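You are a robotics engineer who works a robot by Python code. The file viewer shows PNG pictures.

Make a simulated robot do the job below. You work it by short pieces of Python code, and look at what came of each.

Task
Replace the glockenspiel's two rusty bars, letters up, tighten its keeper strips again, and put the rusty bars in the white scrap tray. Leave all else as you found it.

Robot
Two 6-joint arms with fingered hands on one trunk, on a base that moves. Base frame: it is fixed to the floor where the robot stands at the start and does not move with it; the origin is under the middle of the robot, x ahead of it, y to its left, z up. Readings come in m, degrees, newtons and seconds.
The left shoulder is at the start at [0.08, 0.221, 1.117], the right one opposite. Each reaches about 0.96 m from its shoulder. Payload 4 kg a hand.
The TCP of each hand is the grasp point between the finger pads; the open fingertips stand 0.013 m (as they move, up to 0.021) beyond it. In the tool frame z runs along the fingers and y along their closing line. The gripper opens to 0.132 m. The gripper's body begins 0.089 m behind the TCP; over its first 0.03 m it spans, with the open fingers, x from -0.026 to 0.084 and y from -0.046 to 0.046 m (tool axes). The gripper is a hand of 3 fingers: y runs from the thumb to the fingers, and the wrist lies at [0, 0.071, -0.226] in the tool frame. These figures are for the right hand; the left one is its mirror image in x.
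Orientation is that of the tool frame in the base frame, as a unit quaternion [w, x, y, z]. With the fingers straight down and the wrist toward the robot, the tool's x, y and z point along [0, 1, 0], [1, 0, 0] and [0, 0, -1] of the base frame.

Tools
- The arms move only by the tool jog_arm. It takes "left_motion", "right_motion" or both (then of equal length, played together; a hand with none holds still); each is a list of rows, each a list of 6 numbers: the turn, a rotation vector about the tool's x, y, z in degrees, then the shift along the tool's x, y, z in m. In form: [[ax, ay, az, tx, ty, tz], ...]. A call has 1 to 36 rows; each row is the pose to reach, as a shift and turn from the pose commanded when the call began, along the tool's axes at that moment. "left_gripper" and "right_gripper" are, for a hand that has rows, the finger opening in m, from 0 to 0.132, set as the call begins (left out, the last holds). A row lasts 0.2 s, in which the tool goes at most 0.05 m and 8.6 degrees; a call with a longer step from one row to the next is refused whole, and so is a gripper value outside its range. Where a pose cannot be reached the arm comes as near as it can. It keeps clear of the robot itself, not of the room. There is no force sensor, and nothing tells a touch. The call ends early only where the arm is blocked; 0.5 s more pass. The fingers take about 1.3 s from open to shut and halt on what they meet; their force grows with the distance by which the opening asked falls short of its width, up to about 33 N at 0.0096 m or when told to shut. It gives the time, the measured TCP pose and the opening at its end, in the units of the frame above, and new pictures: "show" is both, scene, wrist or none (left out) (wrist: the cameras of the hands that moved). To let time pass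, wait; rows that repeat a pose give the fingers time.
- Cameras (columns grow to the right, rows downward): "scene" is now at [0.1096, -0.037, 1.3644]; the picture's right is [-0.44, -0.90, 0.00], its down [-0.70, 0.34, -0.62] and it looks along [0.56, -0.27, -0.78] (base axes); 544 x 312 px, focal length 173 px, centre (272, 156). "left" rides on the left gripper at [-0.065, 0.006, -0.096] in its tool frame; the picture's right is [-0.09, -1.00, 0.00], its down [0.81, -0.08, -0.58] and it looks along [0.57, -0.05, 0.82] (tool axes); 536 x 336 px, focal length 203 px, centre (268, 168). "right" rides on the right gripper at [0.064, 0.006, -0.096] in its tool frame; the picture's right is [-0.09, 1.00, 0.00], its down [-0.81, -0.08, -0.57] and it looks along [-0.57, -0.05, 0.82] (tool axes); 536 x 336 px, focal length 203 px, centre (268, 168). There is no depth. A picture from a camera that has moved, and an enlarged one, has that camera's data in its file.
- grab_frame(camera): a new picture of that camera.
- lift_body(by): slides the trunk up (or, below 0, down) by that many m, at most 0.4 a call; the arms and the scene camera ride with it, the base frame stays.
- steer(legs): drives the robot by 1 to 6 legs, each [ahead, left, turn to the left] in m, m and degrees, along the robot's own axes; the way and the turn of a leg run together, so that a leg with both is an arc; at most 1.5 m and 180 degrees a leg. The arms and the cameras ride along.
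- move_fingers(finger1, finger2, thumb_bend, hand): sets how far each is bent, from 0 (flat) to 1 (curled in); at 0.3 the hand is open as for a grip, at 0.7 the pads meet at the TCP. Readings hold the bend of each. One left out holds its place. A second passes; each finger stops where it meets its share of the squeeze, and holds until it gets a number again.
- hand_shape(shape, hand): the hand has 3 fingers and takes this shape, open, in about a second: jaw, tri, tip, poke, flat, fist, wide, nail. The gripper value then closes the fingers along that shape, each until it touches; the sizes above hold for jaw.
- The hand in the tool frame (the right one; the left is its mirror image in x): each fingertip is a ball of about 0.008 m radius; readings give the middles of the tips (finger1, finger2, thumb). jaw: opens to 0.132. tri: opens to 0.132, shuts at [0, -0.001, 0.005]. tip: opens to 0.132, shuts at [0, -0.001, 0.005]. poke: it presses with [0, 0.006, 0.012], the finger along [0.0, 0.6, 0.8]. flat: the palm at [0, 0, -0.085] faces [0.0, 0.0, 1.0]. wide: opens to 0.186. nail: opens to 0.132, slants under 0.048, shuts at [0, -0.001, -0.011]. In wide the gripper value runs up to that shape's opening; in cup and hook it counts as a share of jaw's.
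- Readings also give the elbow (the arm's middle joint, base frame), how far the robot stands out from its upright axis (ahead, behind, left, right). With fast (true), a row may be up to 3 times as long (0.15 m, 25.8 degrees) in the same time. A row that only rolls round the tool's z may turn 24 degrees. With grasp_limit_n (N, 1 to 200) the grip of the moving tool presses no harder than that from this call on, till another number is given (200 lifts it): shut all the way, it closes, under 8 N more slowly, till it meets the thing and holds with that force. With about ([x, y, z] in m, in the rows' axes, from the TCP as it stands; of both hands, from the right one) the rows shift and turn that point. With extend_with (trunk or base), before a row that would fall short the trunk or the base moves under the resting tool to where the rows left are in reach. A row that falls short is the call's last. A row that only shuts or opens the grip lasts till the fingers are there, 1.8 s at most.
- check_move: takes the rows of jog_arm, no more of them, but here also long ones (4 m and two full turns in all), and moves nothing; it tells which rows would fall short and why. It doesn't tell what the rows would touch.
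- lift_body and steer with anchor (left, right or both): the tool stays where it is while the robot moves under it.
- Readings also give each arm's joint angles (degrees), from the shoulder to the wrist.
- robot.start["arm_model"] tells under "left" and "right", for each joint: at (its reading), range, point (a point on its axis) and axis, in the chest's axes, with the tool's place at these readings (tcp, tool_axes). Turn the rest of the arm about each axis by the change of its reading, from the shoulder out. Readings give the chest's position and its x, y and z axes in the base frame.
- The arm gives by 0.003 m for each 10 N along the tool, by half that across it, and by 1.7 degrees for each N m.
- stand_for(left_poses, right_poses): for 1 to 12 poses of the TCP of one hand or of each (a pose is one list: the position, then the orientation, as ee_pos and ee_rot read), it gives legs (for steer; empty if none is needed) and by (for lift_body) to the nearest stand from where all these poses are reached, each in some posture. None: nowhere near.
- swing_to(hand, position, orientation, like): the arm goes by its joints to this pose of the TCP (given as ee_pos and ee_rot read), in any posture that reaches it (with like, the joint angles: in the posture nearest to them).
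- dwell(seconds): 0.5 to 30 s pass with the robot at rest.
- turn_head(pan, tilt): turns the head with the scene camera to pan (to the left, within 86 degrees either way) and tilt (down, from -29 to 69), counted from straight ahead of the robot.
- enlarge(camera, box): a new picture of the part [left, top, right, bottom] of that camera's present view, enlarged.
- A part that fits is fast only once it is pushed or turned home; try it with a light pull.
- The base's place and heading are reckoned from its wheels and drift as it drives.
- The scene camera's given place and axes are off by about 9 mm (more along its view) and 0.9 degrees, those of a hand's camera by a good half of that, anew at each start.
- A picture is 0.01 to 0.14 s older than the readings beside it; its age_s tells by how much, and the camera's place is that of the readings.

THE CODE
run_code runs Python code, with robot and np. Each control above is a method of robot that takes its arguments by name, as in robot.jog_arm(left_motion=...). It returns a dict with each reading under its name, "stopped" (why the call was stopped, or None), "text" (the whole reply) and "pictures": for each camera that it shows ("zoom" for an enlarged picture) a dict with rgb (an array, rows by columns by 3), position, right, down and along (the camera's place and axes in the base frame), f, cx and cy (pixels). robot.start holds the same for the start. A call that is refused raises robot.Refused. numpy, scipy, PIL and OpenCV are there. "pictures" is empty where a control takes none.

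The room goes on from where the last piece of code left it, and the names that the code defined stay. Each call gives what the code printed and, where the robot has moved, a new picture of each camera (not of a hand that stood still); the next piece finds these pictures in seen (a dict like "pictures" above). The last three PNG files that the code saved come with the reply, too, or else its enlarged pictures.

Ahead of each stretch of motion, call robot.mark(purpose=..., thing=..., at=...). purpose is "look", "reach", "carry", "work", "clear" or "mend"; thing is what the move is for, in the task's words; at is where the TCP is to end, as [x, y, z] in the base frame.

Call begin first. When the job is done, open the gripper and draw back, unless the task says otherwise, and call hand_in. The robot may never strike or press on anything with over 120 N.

Request:
begin()

```text
The code runs in /workdir/runs/start0.
time: 0.0
left_ee_pos: [0.7286, 0.2201, 0.5875]
left_ee_rot: [0.175, 0.685, 0.685, 0.174]
left_grip_width: 0.132
left_shape: jaw
left_bend: [0.3, 0.3, 0.3]
left_fingertips: [[-0.0123, 0.0742, 0.0046], [0.0115, 0.0737, 0.0046], [0.0001, -0.0745, 0.0039]]
left_joint angles: [0.0, 37.0, 0.0, 56.0, 0.0, -104.3, 0.0]
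left_elbow: [0.3336, 0.2204, 0.8431]
right_ee_pos: [0.2103, -0.267, 1.2391]
right_ee_rot: [0.001, 0.707, 0.707, 0.0]
right_grip_width: 0.1319
right_shape: jaw
right_bend: [0.3, 0.3, 0.3]
right_fingertips: [[0.0122, 0.0735, 0.0045], [-0.0118, 0.0742, 0.0051], [-0.0008, -0.0751, 0.0042]]
right_joint angles: [13.0, 91.8, 0.0, 124.3, 8.6, 104.6, -7.9]
right_elbow: [0.4438, -0.3071, 1.165]
trunk travel left (down, up): [-0.37, 0.47]
robot x, y, heading: [0.0002, 0.0047, -0.1]
stands out: [0.807, 0.29, 0.292, 0.368]
chest position: [0.0042, -0.0001, 1.1172]
chest axes: [[1.0, 0.0, -0.0032], [0.0, 1.0, 0.0003], [0.0032, -0.0003, 1.0]]
head pan, tilt: [-26.0, 51.4]
at 0 s; pictures: scene, right, left
```

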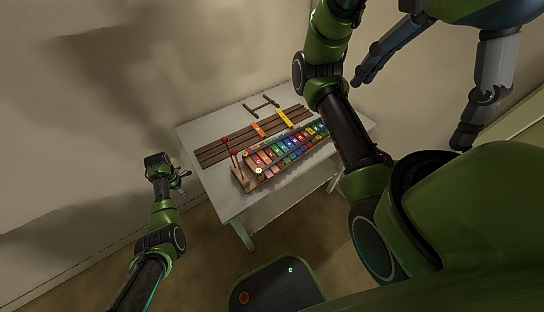

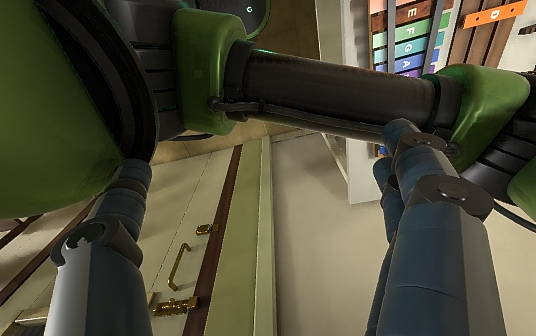

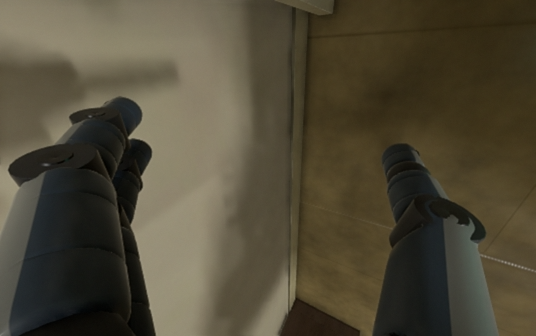

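```python
import numpy as np, json
from PIL import Image
print(robot.start.keys())
print({k:v for k,v in robot.start.items() if k not in('pictures','text')})
for k,p in robot.start['pictures'].items():
    print(k,{a:b for a,b in p.items() if a!='rgb'})
r=robot.enlarge(camera='scene',box=[170,70,390,230])
print(r['text'])
r=robot.enlarge(camera='scene',box=[210,110,310,200])
r=robot.enlarge(camera='scene',box=[250,85,350,175])
```

```text
dict_keys(['stopped', 'text', 'time', 'left_ee_pos', 'left_ee_rot', 'left_grip_width', 'left_shape', 'left_bend', 'left_fingertips', 'left_joint angles', 'left_elbow', 'right_ee_pos', 'right_ee_rot', 'right_grip_width', 'right_shape', 'right_bend', 'right_fingertips', 'right_joint angles', 'right_elbow', 'trunk travel left (down, up)', 'robot x, y, heading', 'stands out', 'chest position', 'chest axes', 'head pan, tilt', 'pictures', 'arm_model'])
{'stopped': None, 'time': 0.0, 'left_ee_pos': [0.7286, 0.2201, 0.5875], 'left_ee_rot': [0.175, 0.685, 0.685, 0.174], 'left_grip_width': 0.132, 'left_shape': 'jaw', 'left_bend': [0.3, 0.3, 0.3], 'left_fingertips': [[-0.0123, 0.0742, 0.0046], [0.0115, 0.0737, 0.0046], [0.0001, -0.0745, 0.0039]], 'left_joint angles': [0.0, 37.0, 0.0, 56.0, 0.0, -104.3, 0.0], 'left_elbow': [0.3336, 0.2204, 0.8431], 'right_ee_pos': [0.2103, -0.267, 1.2391], 'right_ee_rot': [0.001, 0.707, 0.707, 0.0], 'right_grip_width': 0.1319, 'right_shape': 'jaw', 'right_bend': [0.3, 0.3, 0.3], 'right_fingertips': [[0.0122, 0.0735, 0.0045], [-0.0118, 0.0742, 0.0051], [-0.0008, -0.0751, 0.0042]], 'right_joint angles': [13.0, 91.8, 0.0, 124.3, 8.6, 104.6, -7.9], 'right_elbow': [0.4438, -0.3071, 1.165], 'trunk travel left (down, up)': [-0.37, 0.47], 'robot x, y, heading': [0.0002, 0.0047, -0.1], 'stands out': [0.807, 0.29, 0.292, 0.368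], 'chest position': [0.0042, -0.0001, 1.1172], 'chest axes': [[1.0, 0.0, -0.0032], [0.0, 1.0, 0.0003], [0.0032, -0.0003, 1.0]], 'head pan, tilt': [-26.0, 51.4], 'arm_model': {'left': {'at': [0.0, 37.0, 0.0, 56.02, 0.0, -104.25, 0.0], 'range': [[-107.0, 107.0], [-66.0, 124.0], [0.0, 0.0], [2.0, 147.0], [-164.0, 164.0], [-115.0, 115.0], [-172.0, 172.0]], 'point': [[0.0761, 0.2212, 0.1039], [0.0764, 0.2212, 0.0003], [0.1444, 0.2211, -0.0893], [0.3333, 0.2211, -0.2755], [0.4447, 0.2211, -0.3072], [0.6769, 0.2211, -0.2942], [0.6635, 0.2211, -0.3629]], 'axis': [[-0.0032, 0.0003, 1.0], [0.0, -1.0, 0.0003], [0.0, 0.0, 0.0], [0.0, -1.0, 0.0003], [-0.9984, 0.0, -0.0559], [0.0, -1.0, 0.0002], [0.1916, 0.0002, 0.9815]], 'slides': [False, False, False, False, False, False, False], 'tcp': [0.7242, 0.221, -0.5259], 'tool_axes': [[0.0001, 1.0, -0.0003], [0.875, 0.0001, 0.4841], [0.4841, -0.0003, -0.875]]}, 'right': {'at': [13.04, 91.82, 0.0, 124.34, 8.59, 104.57, -7.91], 'range': [[-107.0, 107.0], [-66.0, 124.0], [0.0, 0.0], [2.0, 147.0], [-164.0, 164.0], [-115.0, 115.0], [-172.0, 172.0]], 'point': [[0.0761, -0.2205, 0.1041], [0.0764, -0.2205, 0.0005], [0.1859, -0.2459, 0.0044], [0.4402, -0.3048, 0.0515], [0.4068, -0.2971, 0.1621], [0.2725, -0.2661, 0.3495], [0.2278, -0.2661, 0.2956]], 'axis': [[0.0032, -0.0003, -1.0], [-0.2257, -0.9742, -0.0004], [0.0, 0.0, 0.0], [-0.2257, -0.9742, -0.0004], [-0.5774, 0.1334, 0.8055], [-0.106, -0.9905, 0.088], [-0.6383, -0.0001, -0.7698]], 'slides': [False, False, False, False, False, False, False], 'tcp': [0.2031, -0.2661, 0.1235], 'tool_axes': [[0.0001, 1.0, -0.0002], [1.0, -0.0001, 0.0058], [0.0058, -0.0002, -1.0]]}}}
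scene {'position': array([ 0.1096, -0.037 ,  1.3644]), 'right': array([-0.4378, -0.899 ,  0.0011]), 'down': array([-0.7047,  0.3424, -0.6214]), 'along': array([ 0.5583, -0.2729, -0.7835]), 'f': 173.2, 'cx': 272.0, 'cy': 156.0, 'age_s': 0.022}
right {'position': array([ 0.2176, -0.2014,  1.3337]), 'right': array([ 9.957e-01, -9.310e-02, -5.000e-04]), 'down': array([-0.0759, -0.8151,  0.5743]), 'along': array([-0.0539, -0.5718, -0.8186]), 'f': 203.1, 'cx': 268.0, 'cy': 168.0, 'age_s': 0.034}
left {'position': array([0.6868, 0.155 , 0.6739]), 'right': array([-0.8744, -0.0922, -0.4763]), 'down': array([-0.3414,  0.8145,  0.469 ]), 'along': array([ 0.3447,  0.5728, -0.7437]), 'f': 203.1, 'cx': 268.0, 'cy': 168.0, 'age_s': 0.021}
1.95 times; it has an f, cx and cy of its own
at 0 s; pictures: 002_zoom.png, 003_zoom.png, 004_zoom.png
```

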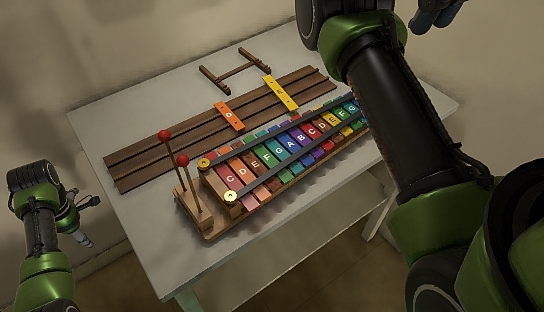

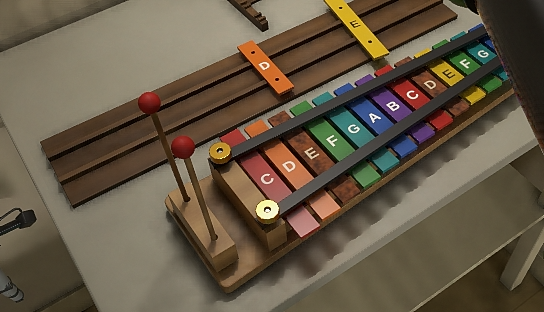

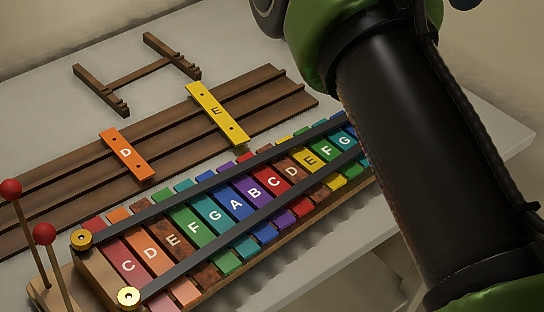

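```python
r=robot.enlarge(camera='right',box=[330,0,536,130])
r=robot.enlarge(camera='scene',box=[225,140,285,195])
r=robot.enlarge(camera='scene',box=[270,110,335,165])
```

```text
at 0 s; pictures: 005_zoom.png, 006_zoom.png, 007_zoom.png
```

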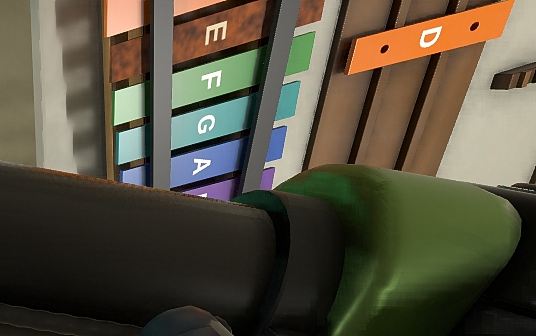

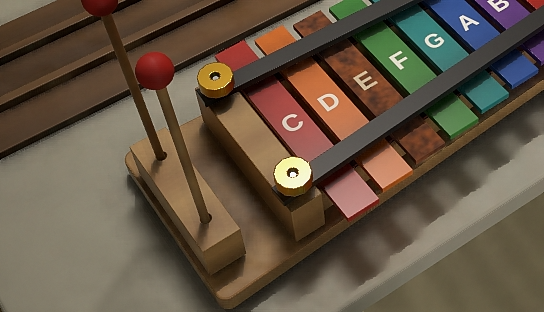

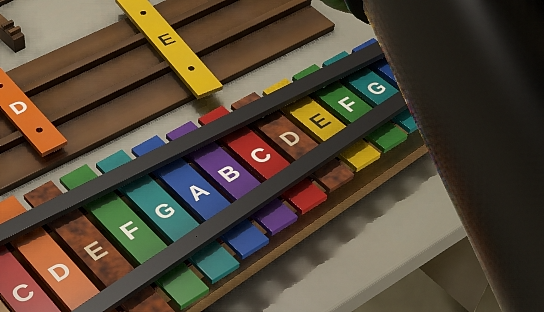

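```python
from scipy.spatial.transform import Rotation as R
def ray(p,u,v):
    d=np.array(p['along'])+np.array(p['right'])*(u-p['cx'])/p['f']+np.array(p['down'])*(v-p['cy'])/p['f']
    return np.array(p['position']),d/np.linalg.norm(d)
def onz(p,u,v,z):
    o,d=ray(p,u,v); return o+d*(z-o[2])/d[2]
def proj(p,X):
    d=np.array(X)-np.array(p['position']); a=d@p['along']
    return np.array([p['cx']+p['f']*(d@p['right'])/a,p['cy']+p['f']*(d@p['down'])/a])
def tri(*obs):
    A=np.zeros((3,3));b=np.zeros(3)
    for p,u,v in obs:
        o,d=ray(p,u,v);M=np.eye(3)-np.outer(d,d);A+=M;b+=M@o
    X=np.linalg.solve(A,b)
    return X,[np.round(proj(p,X)-[u,v],1) for p,u,v in obs]
def zoom(cam,box):
    r=robot.enlarge(camera=cam,box=box); return r['pictures']['zoom']
zr=zoom('right',[330,0,536,130]); zs=zoom('scene',[210,110,310,200])
print({a:b for a,b in zr.items() if a!='rgb'},zr['rgb'].shape)
print({a:b for a,b in zs.items() if a!='rgb'},zs['rgb'].shape)
for n,a,b in [('E',(215,33),(311,154)),('F',(211,80),(331,142)),('G',(206,125),(352,130)),('Dnew',(430,38),(264,66)),('h1',(385,48),(277,80)),('h2',(474,26),(253,54))]:
    print(n,tri((zr,*a),(zs,*b)))
S=robot.start['pictures']['scene']
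for uv in [(174,127),(223,223),(376,124),(291,81)]:
    print(uv,onz(S,*uv,0.72))
```

```text
{'position': array([ 0.2176, -0.2014,  1.3337]), 'right': array([ 9.957e-01, -9.310e-02, -5.000e-04]), 'down': array([-0.0759, -0.8151,  0.5743]), 'along': array([-0.0539, -0.5718, -0.8186]), 'f': 525.0, 'cx': -156.7, 'cy': 434.2, 'age_s': 0.034} (336, 536, 3)
{'position': array([ 0.1096, -0.037 ,  1.3644]), 'right': array([-0.4378, -0.899 ,  0.0011]), 'down': array([-0.7047,  0.3424, -0.6214]), 'along': array([ 0.5583, -0.2729, -0.7835]), 'f': 600.5, 'cx': 313.6, 'cy': 159.5, 'age_s': 0.022} (312, 544, 3)
E (array([ 0.47370831, -0.20851576,  0.87129667]), [array([-7.4,  3.7]), array([-2.8, -2.9])])
F (array([ 0.48154874, -0.23653115,  0.86781047]), [array([-6.6,  3.1]), array([-2.7, -2.7])])
G (array([ 0.48748184, -0.26575245,  0.86657744]), [array([-6. ,  2.6]), array([-2.5, -2.4])])
Dnew (array([ 0.64488222, -0.22611442,  0.84801248]), [array([-8.6,  2.9]), array([-2. , -2.8])])
h1 (array([ 0.61167416, -0.22922031,  0.85152766]), [array([-8.8,  3.1]), array([-2.3, -3. ])])
h2 (array([ 0.67053541, -0.22169302,  0.84977586]), [array([-10.1,   3.1]), array([-2.1, -3.2])])
(174, 127) [0.98513426 0.13208061 0.72      ]
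(223, 223) [0.36728335 0.03465642 0.72      ]
(376, 124) [ 0.52016049 -0.88198911  0.72      ]
(291, 81) [ 1.13130623 -0.68827962  0.72      ]
at 0 s; pictures: 008_zoom.png, 009_zoom.png
```

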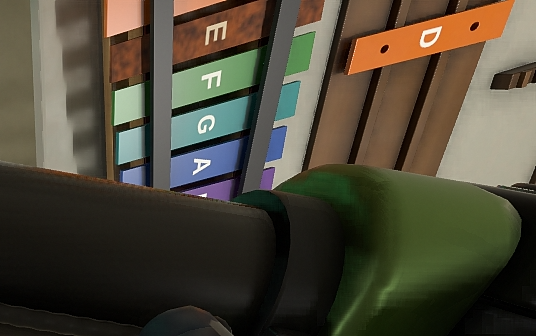

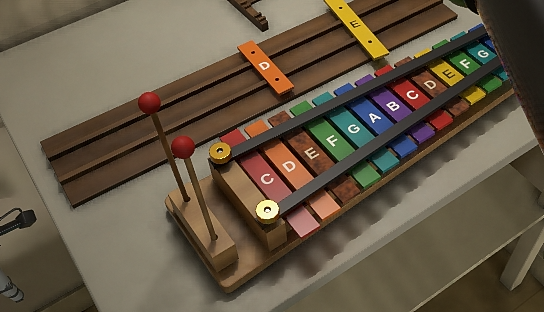

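```python
for uv in [(174,127),(223,223),(376,124),(291,81)]:
    print(uv,onz(S,*uv,0.83))
for n,uv,z in [('nutfar',(220,152),.885),('nutnear',(267,210),.885),('mal1',(149,103),1.0),('mal2',(183,146),1.0),('basecorner',(224,291),.84),('basecorner2',(166,197),.84),('Dhi',(431,85),.87),('G',(482,55),.87),('Enew',(355,24),.85),('rack',(41,146),.84),('rack',(72,205),.84),('rack',(457,14),.84)]:
    print(n,onz(zs,*uv,z).round(3))
z=zoom('scene',[330,80,420,170])
z=zoom('right',[330,100,460,230])
z=zoom('scene',[225,75,305,135])
```

```text
(174, 127) [0.83567931 0.10321831 0.83      ]
(223, 223) [0.32329643 0.02242457 0.83      ]
(376, 124) [ 0.45007723 -0.73774826  0.83      ]
(291, 81) [ 0.95689952 -0.57710526  0.83      ]
nutfar [ 0.502 -0.122  0.885]
nutnear [ 0.415 -0.137  0.885]
mal1 [ 0.484 -0.066  1.   ]
mal2 [ 0.426 -0.077  1.   ]
basecorner [ 0.377 -0.073  0.84 ]
basecorner2 [ 0.506 -0.056  0.84 ]
Dhi [ 0.502 -0.381  0.87 ]
G [ 0.518 -0.465  0.87 ]
Enew [ 0.659 -0.367  0.85 ]
rack [0.636 0.05  0.84 ]
rack [0.539 0.035 0.84 ]
rack [ 0.627 -0.51   0.84 ]
at 0 s; pictures: 010_zoom.png, 011_zoom.png, 012_zoom.png
```

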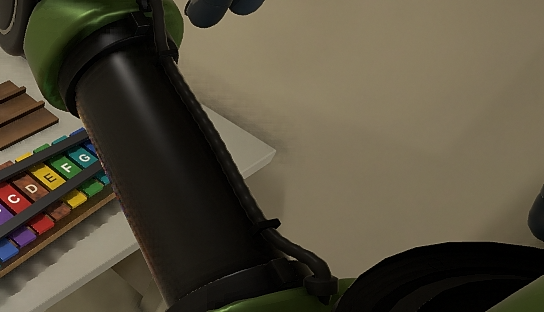

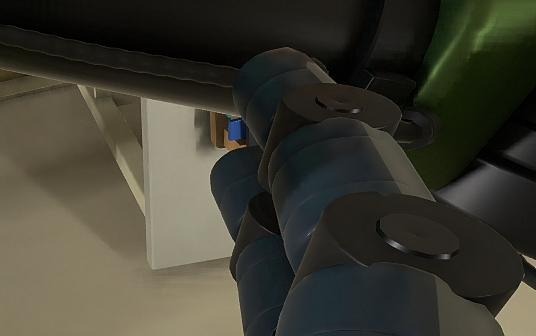

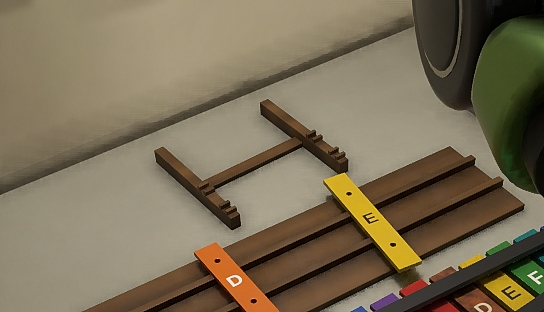

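```python
from scipy.optimize import least_squares
AM=robot.start['arm_model']
IDX=[0,1,3,4,5,6]
def fk(hand,q,full=False):
    m=AM[hand]; Rm=np.eye(3); t=np.zeros(3); pts=[]
    for i in range(7):
        a=np.array(m['axis'][i],float); p=np.array(m['point'][i],float)
        pts.append(Rm@p+t)
        if np.linalg.norm(a)<.5: continue
        Ri=R.from_rotvec(a/np.linalg.norm(a)*np.radians(q[i]-m['at'][i])).as_matrix()
        t=t+Rm@(p-Ri@p); Rm=Rm@Ri
    P=Rm@np.array(m['tcp'])+t; A=Rm@np.array(m['tool_axes']).T
    return (P,A,pts) if full else (P,A)
def Rq(q): return R.from_quat([q[1],q[2],q[3],q[0]]).as_matrix()
def qR(M):
    x,y,z,w=R.from_matrix(M).as_quat(); return [float(w),float(x),float(y),float(z)]
def Rz(a): return R.from_euler('z',a,degrees=True).as_matrix()
D0=np.array([[0,1,0],[1,0,0],[0,0,-1.]]).T
def down(yaw): return Rz(yaw)@D0   # yaw = heading of tool y
def ik(hand,P,A,q0):
    m=AM[hand]; lo=np.array([m['range'][i][0] for i in IDX]); hi=np.array([m['range'][i][1] for i in IDX])
    def mk(x):
        q=np.zeros(7); q[IDX]=x; return q
    def f(x):
        p,a=fk(hand,mk(x)); return np.r_[(p-P)*1000,R.from_matrix(a@A.T).as_rotvec()*300]
    x0=np.clip(np.array(q0,float)[IDX],lo+.01,hi-.01)
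    s=least_squares(f,x0,bounds=(lo,hi),max_nfev=60)
    return mk(s.x),np.linalg.norm(s.fun)
def margin(hand,q):
    m=AM[hand]; return min(min(q[i]-m['range'][i][0],m['range'][i][1]-q[i]) for i in IDX)
rng=np.random.default_rng(0)
def allik(hand,P,A,n=14):
    m=AM[hand]; out=[]
    for k in range(n):
        q0=[rng.uniform(*m['range'][i])*.8 for i in range(7)]
        q,e=ik(hand,P,A,q0)
        if e<1 and not any(np.abs(q-o).max()<3 for o in out): out.append(q)
    return out
import time;t=time.time()
for h in [0,0.2,0.35]:
  print('lift',h)
  for yaw in range(-180,180,45):
    P=np.array([0.48,-0.15,0.885-1.117-h])
    print(yaw,[q[IDX].round(0).tolist() for q in allik('right',P,down(yaw),8)])
print(time.time()-t)
print(onz(S,290,256,0.25),onz(S,226,296,0.25))
```

```text
lift 0
-180 []
-135 []
-90 []
-45 []
0 []
45 []
90 []
135 []
lift 0.2
-180 [[-12.0, 0.0, 125.0, -8.0, -86.0, -170.0]]
-135 [[-3.0, 2.0, 123.0, 25.0, -93.0, 147.0], [-3.0, 2.0, 123.0, -155.0, 93.0, -33.0]]
-90 [[0.0, 9.0, 114.0, 45.0, -115.0, 113.0], [0.0, 9.0, 114.0, -135.0, 115.0, -67.0]]
-45 []
0 []
45 []
90 []
135 [[-19.0, 5.0, 120.0, 144.0, 102.0, 49.0]]
lift 0.35
-180 [[-12.0, -6.0, 106.0, -9.0, -61.0, -166.0]]
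-135 [[-3.0, -4.0, 104.0, 27.0, -70.0, 136.0], [-3.0, -4.0, 104.0, -153.0, 70.0, -44.0]]
-90 [[0.0, 3.0, 96.0, -140.0, 97.0, -84.0], [0.0, 3.0, 96.0, 40.0, -97.0, 96.0]]
-45 []
0 []
45 []
90 [[-19.0, 7.0, 91.0, -40.0, -109.0, -80.0], [-19.0, 7.0, 91.0, 140.0, 109.0, 100.0]]
135 [[-19.0, -1.0, 101.0, 144.0, 81.0, 64.0], [-19.0, -1.0, 101.0, -36.0, -81.0, -116.0]]
25.06826424598694
[ 0.21295571 -0.20154005  0.25      ] [0.20054534 0.17324236 0.25      ]
at 0 s; pictures: none, as the robot has not moved
```

```python
def un(v): v=np.array(v,float); return v/np.linalg.norm(v)
def rot(a,deg): return R.from_rotvec(un(a)*np.radians(deg)).as_matrix()
def sp1(a,p,q):
    p=p-a*(a@p); q=q-a*(a@q); return np.degrees(np.arctan2(a@np.cross(p,q),p@q))
def wrap(x): return (x+180)%360-180
def aik(hand,P,A,lim=True):
    m=AM[hand]; ax=[un(a) if np.linalg.norm(a)>.5 else None for a in m['axis']]; pt=[np.array(p) for p in m['point']]
    A0=np.array(m['tool_axes']).T; wt=A0.T@(pt[5]-np.array(m['tcp']))
    W=P+A@wt; S0=pt[1]
    fw=np.cross(ax[1],[0,0,-1.]); fw=un(fw)   # forward direction of the arm plane
    t1=sp1(ax[0],fw,W-S0); R1=rot(ax[0],t1); Wp=R1.T@(W-S0)
    u=pt[3]-S0; f=pt[5]-pt[3]; L1=np.linalg.norm(u); L2=np.linalg.norm(f); d=np.linalg.norm(Wp)
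    c=(d*d-L1*L1-L2*L2)/(2*L1*L2)
    if abs(c)>1: return []
    t4=np.degrees(np.arccos(c))-sp1(ax[3],u,f); R4=rot(ax[3],t4)
    t2=sp1(ax[1],u+R4@f,Wp); Rm=R1@rot(ax[1],t2)@R4
    N=Rm.T@A@A0.T; a5,a6,a7=ax[4],ax[5],ax[6]; qv=N@a7; c56=a5@a6
    al=(c56*(a6@a7)-a5@qv)/(c56**2-1); be=(c56*(a5@qv)-a6@a7)/(c56**2-1); cr=np.cross(a5,a6)
    g2=(1-al*al-be*be-2*al*be*c56)/(cr@cr)
    out=[]
    for s in (1,-1):
        z=al*a5+be*a6+s*np.sqrt(max(g2,0))*cr
        t6=sp1(a6,a7,z); t5=sp1(a5,z,qv); M=(rot(a5,t5)@rot(a6,t6)).T@N
        v=np.cross(a7,a6); t7=sp1(a7,v,M@v)
        q=wrap(np.array(m['at'])+np.array([t1,t2,0,t4,t5,t6,t7]))
        if not lim or margin(hand,q)>=0: out.append(q)
    return out
print(aik('right',np.array([0.48,-0.15,0.885-1.117-.35]),down(-135)))
for h in [0.3,0.35,0.4,0.47]:
  for d in [0.25,0.3,0.35,0.4,0.45,0.5,0.55,0.6]:
    s=''
    for yaw in range(-180,180,10):
        qs=[q for q in aik('right',np.array([0.076+d,-0.22,0.885-1.117-h]),down(yaw)) if q[5]<0]
        s+='#' if qs else '.'
    print(h,d,s)
```

```text
[array([ -3.35480239,  -4.34279874,   0.        , 103.80243042,
        27.10900938, -69.80315596, 135.72172929]), array([  -3.35480239,   -4.34279874,    0.        ,  103.80243042,
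       -152.89486618,   69.80721452,  -44.27216869])]
0.3 0.25 .#########.................#########
0.3 0.3 .#########.................#########
0.3 0.35 .#########.................#########
0.3 0.4 .#########.................#########
0.3 0.45 .##########...............##########
0.3 0.5 .###########..............##########
0.3 0.55 .############...........############
0.3 0.6 .#############.........#############
0.35 0.25 .##########...............##########
0.35 0.3 .##########...............##########
0.35 0.35 .##########...............##########
0.35 0.4 .###########.............###########
0.35 0.45 .###########.............###########
0.35 0.5 .############...........############
0.35 0.55 .###################################
0.35 0.6 .##########...............##########
0.4 0.25 .###########.............###########
0.4 0.3 .###########.............###########
0.4 0.35 .############...........############
0.4 0.4 .############...........############
0.4 0.45 .#############.........#############
0.4 0.5 .#################.#################
0.4 0.55 .############...........############
0.4 0.6 .########...................########
0.47 0.25 .##############.......##############
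0.47 0.3 .##############.......##############
0.47 0.35 .###############.....###############
0.47 0.4 .###################################
0.47 0.45 .###################################
0.47 0.5 .############...........############
0.47 0.55 .#######.....................#######
0.47 0.6 .###.............................###
at 0 s; pictures: none, as the robot has not moved
```

```python
robot.mark(purpose='reach',thing='glockenspiel (working height)',at=[0.21,-0.267,1.62])
r=robot.lift_body(by=0.38)
print(r['text'])
S1=robot.grab_frame(camera='scene')['pictures']['scene']
print({a:b for a,b in S1.items() if a!='rgb'})
z=zoom('scene',[200,110,380,240])
```

```text
time: 5.2
left_ee_pos: [0.7272, 0.2213, 0.966]
left_ee_rot: [0.175, 0.686, 0.685, 0.175]
left_grip_width: 0.132
left_shape: jaw
left_bend: [0.3, 0.3, 0.3]
left_fingertips: [[-0.0123, 0.0742, 0.0046], [0.0115, 0.0737, 0.0046], [0.0001, -0.0745, 0.0039]]
left_joint angles: [0.0, 36.8, 0.0, 56.1, 0.0, -104.3, 0.0]
left_elbow: [0.3358, 0.223, 1.2193]
right_ee_pos: [0.212, -0.2675, 1.6184]
right_ee_rot: [0.0, 0.707, 0.707, -0.001]
right_grip_width: 0.1319
right_shape: jaw
right_bend: [0.3, 0.3, 0.3]
right_fingertips: [[0.0122, 0.0735, 0.0045], [-0.0118, 0.0742, 0.0051], [-0.0008, -0.0751, 0.0042]]
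right_joint angles: [13.0, 91.7, 0.0, 124.5, 8.6, 104.4, -7.9]
right_elbow: [0.443, -0.304, 1.5451]
trunk travel left (down, up): [-0.75, 0.09]
robot x, y, heading: [0.0002, 0.0047, -0.1]
stands out: [0.807, 0.29, 0.292, 0.368]
chest position: [0.0046, 0.0001, 1.4969]
chest axes: [[1.0, 0.0, -0.0032], [0.0, 1.0, 0.0003], [0.0032, -0.0003, 1.0]]
head pan, tilt: [-26.0, 51.4]
{'position': array([ 0.1107, -0.0372,  1.7443]), 'right': array([-0.4379, -0.899 ,  0.0011]), 'down': array([-0.7046,  0.3424, -0.6215]), 'along': array([ 0.5584, -0.2729, -0.7834]), 'f': 173.2, 'cx': 272.0, 'cy': 156.0, 'age_s': 0.03}
at 5 s; pictures: scene, right, left, 015_zoom.png
```

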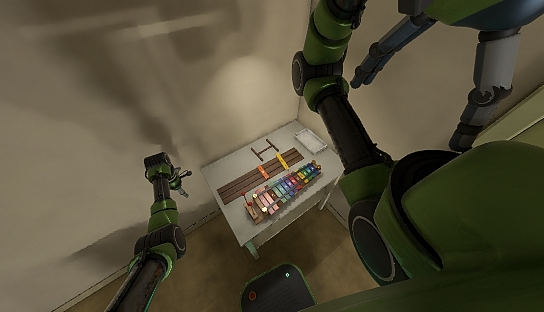

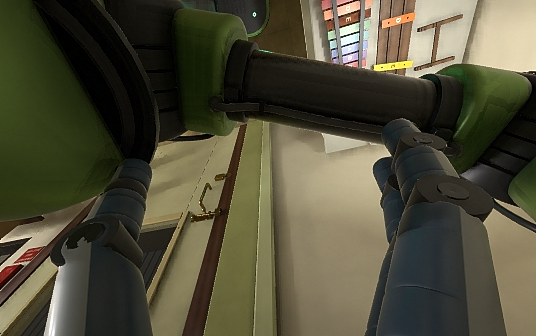

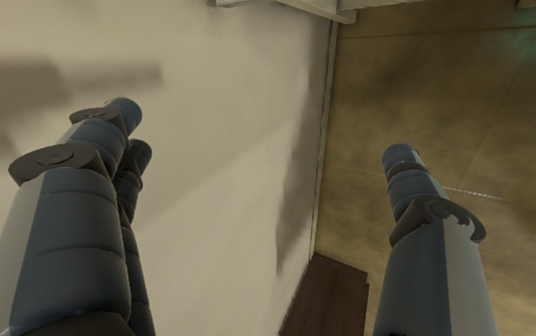

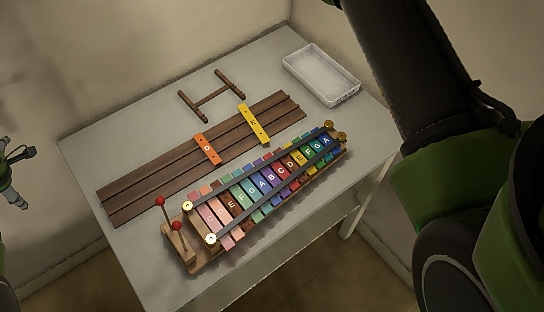

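```python
za=zoom('scene',[290,150,335,190])
zb=zoom('scene',[235,180,290,230])
zc=zoom('right',[310,0,480,90])
print(za['f'],zb['f'],zc['f'])
```

```text
1351.2 1081.0 640.4
at 5 s; pictures: 017_zoom.png, 018_zoom.png, 019_zoom.png
```

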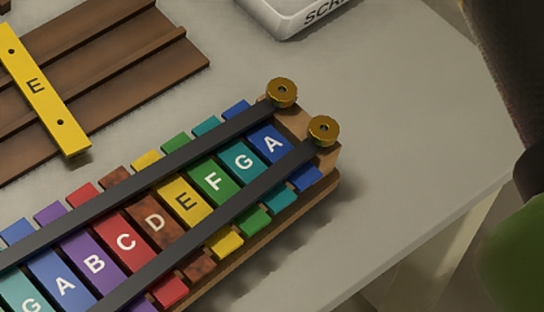

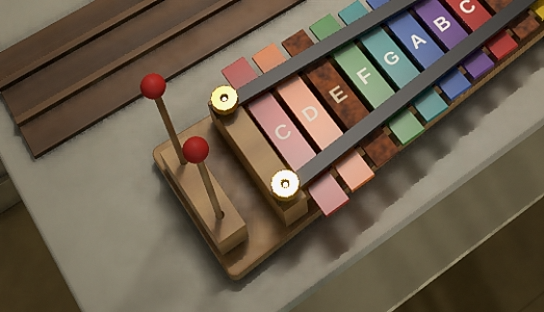

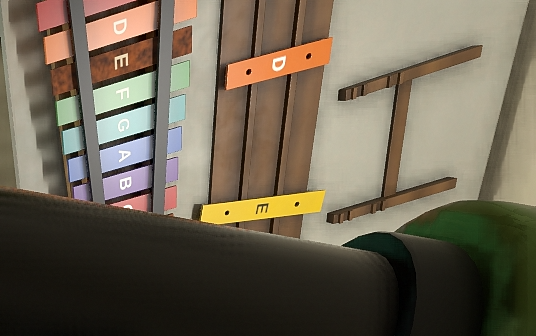

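```python
zt=zoom('scene',[200,110,380,240])
print('nutfarL',tri((zs,220,151),(zb,224,98)))
print('nutnearL',tri((zs,267,210),(zb,285,183)))
print('mal1',tri((zs,149,103),(zb,153,86)))
print('mal2',tri((zs,183,146),(zb,195,149)))
print('C',tri((zs,267,178),(zb,282,133)))
print('E',tri((zs,311,154),(zb,339,95)))
print('G',tri((zs,352,130),(zb,391,58)))
print('Dhi',tri((zs,431,85),(za,156,222)))
print('Ghi',tri((zs,482,55),(za,243,162)))
print('Enew',tri((zs,355,24),(za,36,86)))
print('rack c',tri((zs,72,205),(zb,35,156)))
print('rack c2',tri((zs,457,14),(za,209,63)))
print('base c',tri((zs,224,291),(zb,232,279)))
print('table c',tri((S,174,127),(zt,57,141)))
print('table c',tri((S,223,223),(S1,241,246)))
for n,p,uv,z in [('nutfarR',za,(281,90),.89),('nutnearR',za,(323,128),.89),('tray',zt,(283,60),.85),('tray',zt,(312,43),.85),('tray',zt,(361,83),.85),('tray',zt,(331,103),.85),('tableBR',zt,(287,24),.825),('tableFR',za,(523,170),.825)]:
    print(n,onz(p,*uv,z).round(3))
z=zoom('scene',[290,120,335,160])
z=zoom('scene',[300,155,326,175])
z=zoom('scene',[245,190,275,215])
```

```text
nutfarL (array([ 0.54424293, -0.13585205,  0.83434067]), [array([ 4.2, -0.9]), array([-5.2,  1.3])])
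nutnearL (array([ 0.45092637, -0.15381025,  0.82716858]), [array([ 4.6, -0.7]), array([-5.6,  1. ])])
mal1 (array([ 0.51095359, -0.07386696,  0.97330986]), [array([ 5.7, -1.7]), array([-6.5,  2.5])])
mal2 (array([ 0.44897343, -0.08487053,  0.97370047]), [array([ 5.5, -1.6]), array([-6.1,  2.1])])
C (array([ 0.49901429, -0.17293489,  0.81488517]), [array([ 3.7, -0.5]), array([-4.7,  0.7])])
E (array([ 0.51465381, -0.23731779,  0.80567567]), [array([ 4.4, -0.2]), array([-5.6,  0.3])])
G (array([ 0.52949374, -0.30090976,  0.8016243 ]), [array([4. , 0.1]), array([-5.2, -0.3])])
Dhi (array([ 0.54875467, -0.42644411,  0.80811235]), [array([2.5, 0.4]), array([-4.1, -0.8])])
Ghi (array([ 0.56695931, -0.52116685,  0.80827042]), [array([2.6, 0.5]), array([-4.3, -1.1])])
Enew (array([ 0.72480613, -0.41114261,  0.78657011]), [array([3. , 0.1]), array([-5.1, -0.2])])
rack c (array([0.59318423, 0.03906   , 0.77575561]), [array([ 4.3, -2.4]), array([-5.1,  3.4])])
rack c2 (array([ 0.68430135, -0.56744082,  0.77959678]), [array([2.6, 0.4]), array([-4.5, -0.9])])
base c (array([ 0.41358076, -0.08361049,  0.76796317]), [array([ 4.7, -1.7]), array([-5.7,  2.3])])
table c (array([0.91422932, 0.11290444, 0.77316128]), [array([ 1.1, -0.5]), array([-1.8,  1. ])])
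table c (array([0.34611148, 0.02443431, 0.77632979]), [array([ 1.1, -0.9]), array([-0.7,  0.6])])
nutfarR [ 0.569 -0.546  0.89 ]
nutnearR [ 0.524 -0.554  0.89 ]
tray [ 0.852 -0.582  0.85 ]
tray [ 0.877 -0.703  0.85 ]
tray [ 0.672 -0.738  0.85 ]
tray [ 0.647 -0.616  0.85 ]
tableBR [ 1.015 -0.698  0.825]
tableFR [ 0.451 -0.715  0.825]
at 5 s; pictures: 021_zoom.png, 022_zoom.png, 023_zoom.png
```

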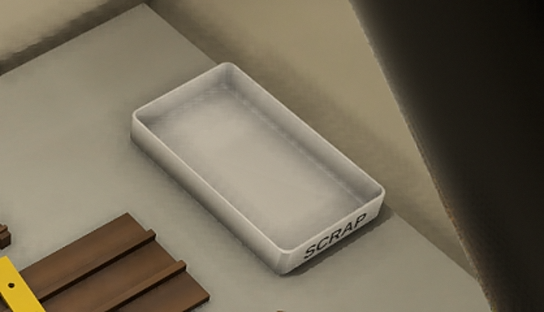

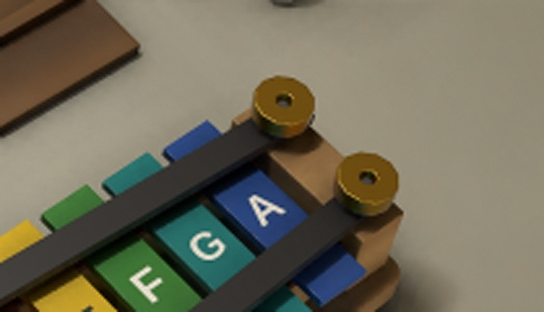

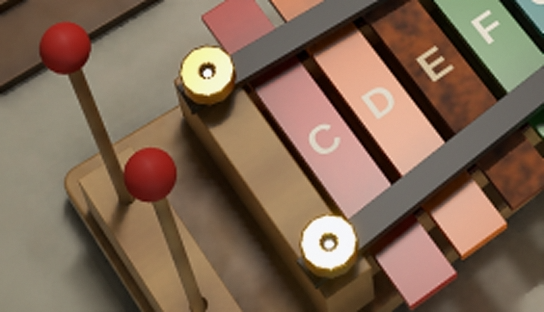

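```python
zz=zoom('scene',[230,170,400,312])
for uv in [(330,207),(350,230),(215,216),(60,305)]:
    print(uv,onz(S1,*uv,0.0).round(3))
RW=seen['right']
for uv in [(247,125),(215,330),(262,125),(255,330)]:
    print(uv,onz(RW,*uv,0.0).round(3))
print('base',tri((S,291,269),(S1,288,275)),tri((S,244,298),(S1,252,296)))
print(onz(S1,285,264,0.22),onz(S1,240,297,0.22),onz(S1,303,268,0.22))
```

```text
(330, 207) [ 0.48  -0.891  0.   ]
(350, 230) [ 0.211 -0.921  0.   ]
(215, 216) [0.911 0.21  0.   ]
(60, 305) [0.756 1.446 0.   ]
(247, 125) [-0.041 -0.911  0.   ]
(215, 330) [-1.564 -5.898  0.   ]
(262, 125) [ 0.093 -0.923  0.   ]
(255, 330) [-0.63  -5.977  0.   ]
base (array([ 0.16286239, -0.20698297,  0.01870526]), [array([0.6, 0.4]), array([-0.5, -0.4])]) (array([0.14913214, 0.07409945, 0.42171588]), [array([-0. , -0.7]), array([0. , 0.5])])
[ 0.22288732 -0.20236921  0.22      ] [0.18835842 0.16603938 0.22      ] [ 0.14207421 -0.31038506  0.22      ]
at 5 s; pictures: 024_zoom.png
```

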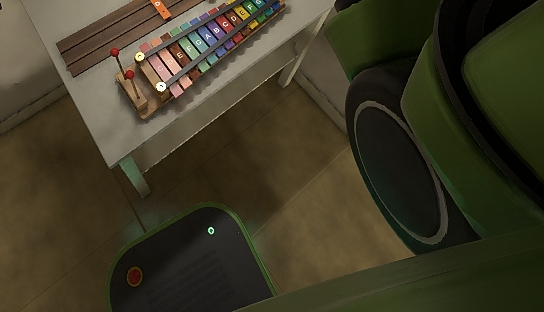

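```python
robot.mark(purpose='reach',thing='glockenspiel (stand in front of it)',at=[0.35,-0.64,1.62])
r=robot.steer(legs=[[0.055,-0.42,10]])
print(r['text'])
r=robot.turn_head(pan=0,tilt=62)
S2=r['pictures']['scene']; print({a:b for a,b in S2.items() if a!='rgb'})
z2=zoom('scene',[190,95,370,215])
```

```text
time: 8.5
left_ee_pos: [0.7742, -0.0675, 0.9667]
left_ee_rot: [0.157, 0.624, 0.742, 0.189]
left_grip_width: 0.132
left_shape: jaw
left_bend: [0.3, 0.3, 0.3]
left_fingertips: [[-0.0123, 0.0742, 0.0046], [0.0115, 0.0737, 0.0046], [0.0001, -0.0745, 0.0039]]
left_joint angles: [0.0, 36.8, 0.0, 56.4, 0.0, -104.5, 0.0]
left_elbow: [0.3854, -0.1343, 1.2202]
right_ee_pos: [0.3485, -0.6376, 1.6198]
right_ee_rot: [-0.001, 0.644, 0.765, 0.0]
right_grip_width: 0.1319
right_shape: jaw
right_bend: [0.3, 0.3, 0.3]
right_fingertips: [[0.0122, 0.0735, 0.0045], [-0.0118, 0.0742, 0.0051], [-0.0008, -0.0751, 0.0042]]
right_joint angles: [13.1, 91.8, 0.0, 124.4, 8.6, 104.4, -8.0]
right_elbow: [0.5808, -0.6349, 1.5461]
trunk travel left (down, up): [-0.75, 0.09]
robot x, y, heading: [0.0946, -0.4103, 9.9]
stands out: [0.807, 0.29, 0.29, 0.37]
chest position: [0.0991, -0.4104, 1.4966]
chest axes: [[0.9853, 0.171, -0.0034], [-0.171, 0.9853, 0.0014], [0.0036, -0.0008, 1.0]]
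head pan, tilt: [-26.0, 51.4]
{'position': array([ 0.1981, -0.392 ,  1.7299]), 'right': array([ 1.699e-01, -9.855e-01, -4.000e-04]), 'down': array([-0.872 , -0.1502, -0.4658]), 'along': array([ 0.459 ,  0.0795, -0.8849]), 'f': 173.2, 'cx': 272.0, 'cy': 156.0, 'age_s': 0.043}
at 10 s; pictures: scene, right, left, 027_zoom.png
```

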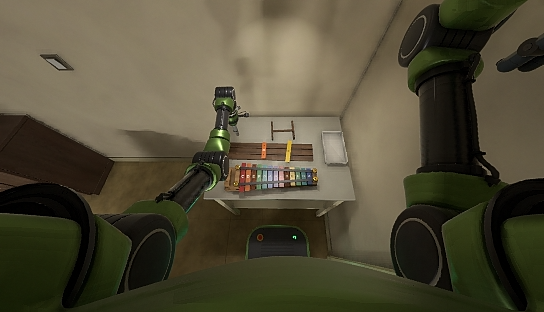

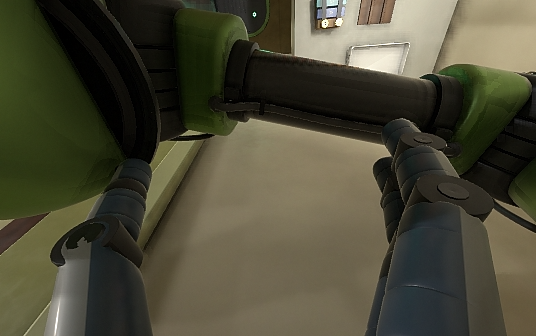

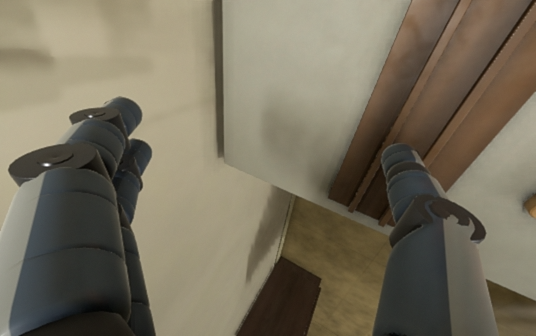

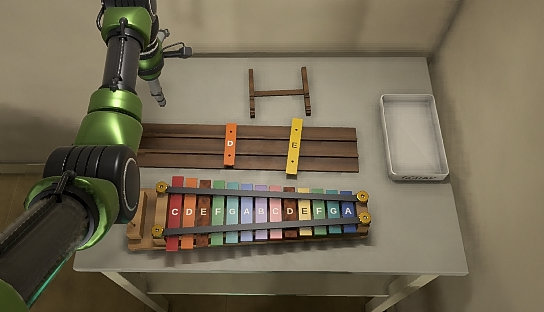

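```python
zL=zoom('scene',[226,160,278,192])
zR=zoom('scene',[274,160,326,192])
zM=zoom('scene',[250,115,310,165])
print(zL['f'],zR['f'],zM['f'])
```

```text
1689.0 1689.0 1081.0
at 10 s; pictures: 029_zoom.png, 030_zoom.png, 031_zoom.png
```

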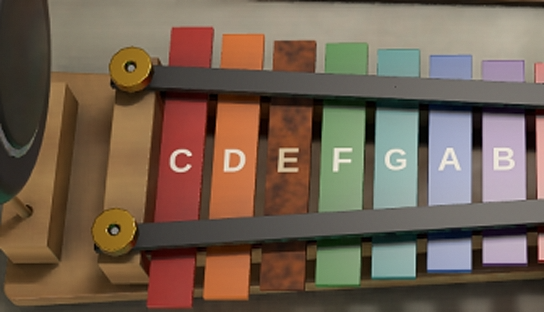

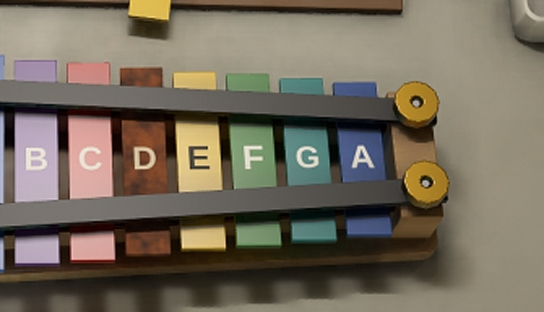

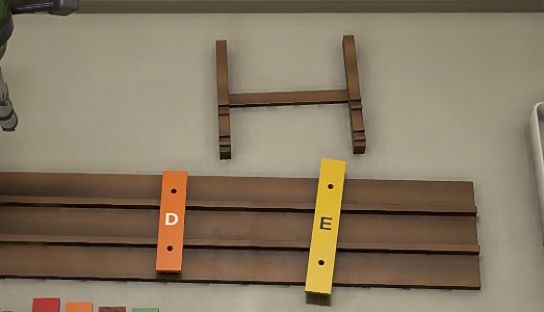

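```python
TH=10.0; RT=Rz(TH)
def B(u,v,z): return RT@np.array([u,v,z],float)
def T(p): return RT.T@np.array(p,float)
np.set_printoptions(precision=4,suppress=True,linewidth=160)
def tt(n,*o):
    X,e=tri(*o); print(n,T(X),[x.tolist() for x in e]); return X
tt('FL',(zs,220,151),(zb,224,98),(zL,130,68))
tt('NL',(zs,267,210),(zb,285,183),(zL,114,230))
tt('FR',(za,281,90),(zR,416,102))
tt('NR',(za,323,128),(zR,426,182))
tt('E',(zs,311,154),(zb,339,95),(zL,288,160))
tt('D',(zs,431,85),(za,156,222),(zR,144,158))
tt('Enew',(zs,355,24),(za,36,86),(zM,326,223))
for n,p,uv,z in [('FL',zL,(130,68),.83),('NL',zL,(114,230),.83),('FR',zR,(416,102),.83),('NR',zR,(426,182),.83),('Efar',zL,(295,41),.81),('Enear',zL,(282,289),.81),('Dfar',zR,(141,68),.81),('Dnear',zR,(148,254),.81),('nE far',zM,(334,160),.79),('nE near',zM,(318,292),.79),('nD far',zM,(175,171),.79),('nD near',zM,(168,271),.79),('restL',zM,(224,152),.79),('restL',zM,(222,40),.79),('restR',zM,(359,147),.79)]:
    print(n,T(onz(p,*uv,z)))
last=r
def chest(r): return np.array(r['chest position']),np.array(r['chest axes']).T
def sol(hand,P,A,dz=0,r=None):
    c,C=chest(r or last); c=c+[0,0,dz]
    return [q for q in aik(hand,C.T@(P-c),C.T@A) if q[5]<0]
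def dn(yaw): return down(yaw+TH)
for n,hand,P in [('NR','right',B(.44,-.675,.825)),('FR','right',B(.49,-.675,.825)),('NL','left',B(.417,-.225,.825)),('FL','left',B(.512,-.225,.825))]:
  for dz in (0,.03,.06,.09):
    print(n,dz,''.join('#' if sol(hand,P,dn(y),dz) else '.' for y in range(-180,180,10)))
```

```text
FL [ 0.5201 -0.2286  0.8309] [[1.3, -3.4], [-9.1, -3.5], [3.9, 16.6]]
NL [ 0.4219 -0.2284  0.8298] [[1.0, -4.3], [-10.0, -3.3], [4.1, 18.7]]
FR [ 0.4809 -0.6495  0.8736] [[-5.8, -8.1], [0.4, 14.5]]
NR [ 0.4344 -0.6493  0.8741] [[-6.2, -8.2], [0.6, 15.0]]
E [ 0.4696 -0.3209  0.81  ] [[1.0, -3.8], [-10.0, -3.7], [4.7, 19.1]]
D [ 0.4666 -0.5075  0.8195] [[-0.6, -3.6], [-10.1, -3.6], [6.0, 19.0]]
Enew [ 0.6459 -0.5283  0.7906] [[0.3, -2.7], [-9.6, -4.2], [3.1, 10.6]]
FL [ 0.5311 -0.2252  0.83  ]
NL [ 0.4327 -0.2251  0.83  ]
FR [ 0.5079 -0.662   0.83  ]
NR [ 0.4591 -0.6619  0.83  ]
Efar [ 0.5574 -0.3184  0.81  ]
Enear [ 0.4047 -0.3178  0.81  ]
Dfar [ 0.5389 -0.5062  0.81  ]
Dnear [ 0.4242 -0.5052  0.81  ]
nE far [ 0.7329 -0.5377  0.79  ]
nE near [ 0.5819 -0.5144  0.79  ]
nD far [ 0.7202 -0.374   0.79  ]
nD near [ 0.6053 -0.3691  0.79  ]
restL [ 0.7432 -0.4244  0.79  ]
restL [ 0.8896 -0.4228  0.79  ]
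restR [ 0.7488 -0.5645  0.79  ]
NR 0 #############.........#############.
NR 0.03 ###############......###############
NR 0.06 ####################################
NR 0.09 ####################################
FR 0 ##############........##############
FR 0.03 ####################################
FR 0.06 ####################################
FR 0.09 ####################################
NL 0 #############..........#############
NL 0.03 ###############......###############
NL 0.06 ####################################
NL 0.09 ####################################
FL 0 .##############......###############
FL 0.03 .###################################
FL 0.06 .###################################
FL 0.09 ##################.#################
at 10 s; pictures: none, as the robot has not moved
```

```python
P=B(.445,-.662,.94); A=dn(-163)
qs=sol('right',P,A,.06); print(qs)
q0=np.array(last['right_joint angles']); c,C=chest(last); c=c+[0,0,.06]
for s in np.linspace(0,1,11):
    p,a,pts=fk('right',q0+(qs[0]-q0)*s,True)
    print(round(s,1),T(c+C@p),T(c+C@pts[3]),T(c+C@pts[5]))
print(T(onz(S2,340,116,.77)),T(onz(S2,355,200,.77)),T(onz(S2,328,212,0)),T(onz(S2,335,258,0)),T(onz(S2,112,161,0)))
```

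```text
[array([  8.3946, -15.6443,   0.    , 108.4602,  19.2557, -57.2002, 149.1725])]
0.0 [ 0.2276 -0.6871  1.6808] [ 0.4652 -0.7268  1.6083] [ 0.2979 -0.6875  1.9065]
0.1 [ 0.1969 -0.7132  1.7021] [ 0.4686 -0.7245  1.5378] [ 0.3671 -0.7015  1.8658]
0.2 [ 0.2009 -0.7437  1.7539] [ 0.4592 -0.7192  1.4679] [ 0.4283 -0.7125  1.8106]
0.3 [ 0.2591 -0.7776  1.8093] [ 0.437  -0.7115  1.4012] [ 0.4786 -0.7203  1.7427]
0.4 [ 0.3714 -0.8102  1.8313] [ 0.403  -0.7018  1.34  ] [ 0.5152 -0.7244  1.6645]
0.5 [ 0.5138 -0.8335  1.7878] [ 0.3582 -0.6906  1.2865] [ 0.5362 -0.7249  1.579 ]
0.6 [ 0.6451 -0.8392  1.6657] [ 0.3043 -0.6785  1.2425] [ 0.5399 -0.7219  1.4895]
0.7 [ 0.7212 -0.8221  1.4789] [ 0.243  -0.666   1.2096] [ 0.5256 -0.7157  1.3996]
0.8 [ 0.7118 -0.7823  1.2651] [ 0.1766 -0.6538  1.1889] [ 0.4931 -0.7066  1.3132]
0.9 [ 0.6125 -0.7256  1.0718] [ 0.1073 -0.6421  1.1812] [ 0.4432 -0.6954  1.234 ]
1.0 [ 0.445 -0.662  0.94 ] [ 0.0377 -0.6316  1.1867] [ 0.3773 -0.6827  1.1656]
[ 0.9526 -0.9079  0.77  ] [ 0.3559 -0.8794  0.77  ] [ 0.4252 -0.961   0.    ] [ 0.0425 -0.9622  0.    ] [0.982  1.3567 0.    ]
at 10 s; pictures: none, as the robot has not moved
```

```python
def seg(hand,qa,qb,c,C):
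    pa=fk(hand,qa)[0];pb=fk(hand,qb)[0];dev=0;vmin=0;umax=0;zmin=9
    for s in np.linspace(0,1,21):
        p,a,pts=fk(hand,qa+(qb-qa)*s,True)
        t=np.clip((p-pa)@(pb-pa)/((pb-pa)@(pb-pa)),0,1); dev=max(dev,np.linalg.norm(p-pa-t*(pb-pa)))
        X=T(c+C@p); vmin=min(vmin,X[1]); umax=max(umax,X[0]); zmin=min(zmin,X[2])
    return np.round([dev,vmin,umax,zmin],3)
q1=qs[0]
for qm in ([2,25,0,115,8,-20,60],[2,20,0,115,8,-30,70],[0,30,0,118,5,-25,60],[0,30,0,125,5,-35,60],[0,20,0,125,5,-35,70]):
    qm=np.array(qm,float); print(qm,T(c+C@fk('right',qm)[0]),seg('right',q0,qm,c,C),seg('right',qm,q1,c,C))
```

```text
[  2.  25.   0. 115.   8. -20.  60.] [ 0.7146 -0.7378  1.6134] [ 0.209 -0.753  0.715  1.613] [ 0.141 -0.754  0.744  0.94 ]
[  2.  20.   0. 115.   8. -30.  70.] [ 0.7416 -0.7384  1.5123] [ 0.242 -0.761  0.742  1.512] [ 0.106 -0.748  0.745  0.94 ]
[  0.  30.   0. 118.   5. -25.  60.] [ 0.6991 -0.7167  1.6756] [ 0.21  -0.736  0.699  1.676] [ 0.158 -0.743  0.746  0.94 ]
[  0.  30.   0. 125.   5. -35.  60.] [ 0.6729 -0.7134  1.6919] [ 0.214 -0.731  0.673  1.681] [ 0.158 -0.739  0.729  0.94 ]
[  0.  20.   0. 125.   5. -35.  70.] [ 0.6928 -0.7191  1.5768] [ 0.222 -0.742  0.693  1.577] [ 0.121 -0.735  0.714  0.94 ]
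at 10 s; pictures: none, as the robot has not moved
```

```python
qm=np.array([2,32,0,115,8,-10,50.]); print(seg('right',q0,qm,c,C),seg('right',qm,q1,c,C))
robot.mark(purpose='reach',thing='keeper strip thumb nut (near right)',at=P.tolist())
last=robot.lift_body(by=0.06)
c,C=chest(last); pm,am=fk('right',qm)
last=robot.swing_to(hand='right',position=(c+C@pm).tolist(),orientation=qR(C@am),like=qm.tolist())
print(last['stopped'],last['right_joint angles'])
last=robot.swing_to(hand='right',position=P.tolist(),orientation=qR(A),like=q1.tolist())
print(last['text'])
W1=robot.grab_frame(camera='right')['pictures']['right']
print(proj(W1,B(.45,-.662,.83)),proj(W1,B(.5,-.662,.83)))
```

```text
[ 0.178 -0.744  0.662  1.681] [ 0.187 -0.761  0.745  0.94 ]
Traceback (most recent call last):
  File "code16", line 6, in <module>
    last=robot.swing_to(hand='right',position=(c+C@pm).tolist(),orientation=qR(C@am),like=qm.tolist())
Refused: it found no way there; nothing moved
at 11 s; pictures: scene, right, left
```

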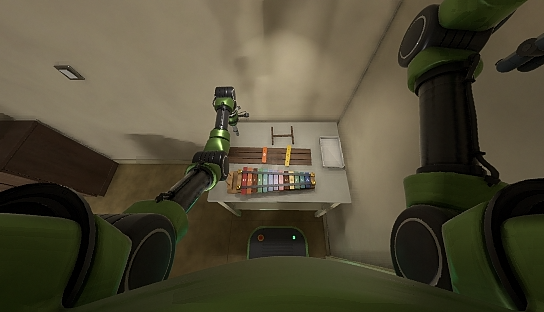

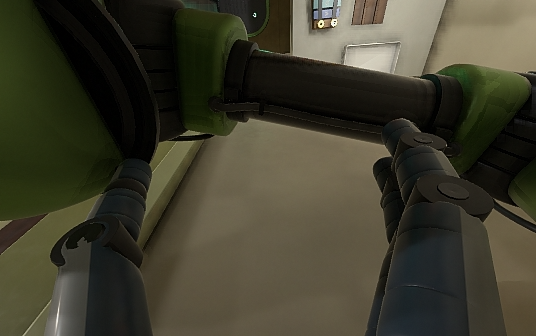

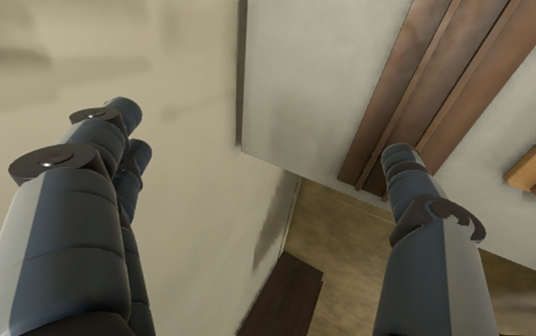

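```python
def pose(hand,r=None):
    r=r or last; return np.array(r[hand+'_ee_pos']),Rq(r[hand+'_ee_rot'])
def rel(P0,A0,P,A):
    return np.r_[np.degrees(R.from_matrix(A0.T@A).as_rotvec()),A0.T@(P-P0)].tolist()
c,C=chest(last); q0=np.array(last['right_joint angles'])
P0,A0=pose('right')
p,a=fk('right',q0); print(c+C@p-P0)
rows=[]
for s in np.linspace(0,1,13)[1:]:
    p,a=fk('right',q0+(qm-q0)*s); rows.append(rel(P0,A0,c+C@p,C@a))
print(robot.check_move(right_motion=rows)['text'])
```

```text
[-0.0043  0.0002  0.0012]
right hand would fall short: row 1, 2, 3, 4, 5, 12 (row 1: the arm would meet the robot's body; short by 0.029 m and 16.0 degrees; another posture of the arm reaches the last pose; with extend_with the robot looks for a place from which the rows are in reach)
right fingertips at the last pose, as now bent (base frame): [[0.724, -0.66, 1.717], [0.741, -0.67, 1.704], [0.826, -0.552, 1.737]]
at 11 s; pictures: scene
```

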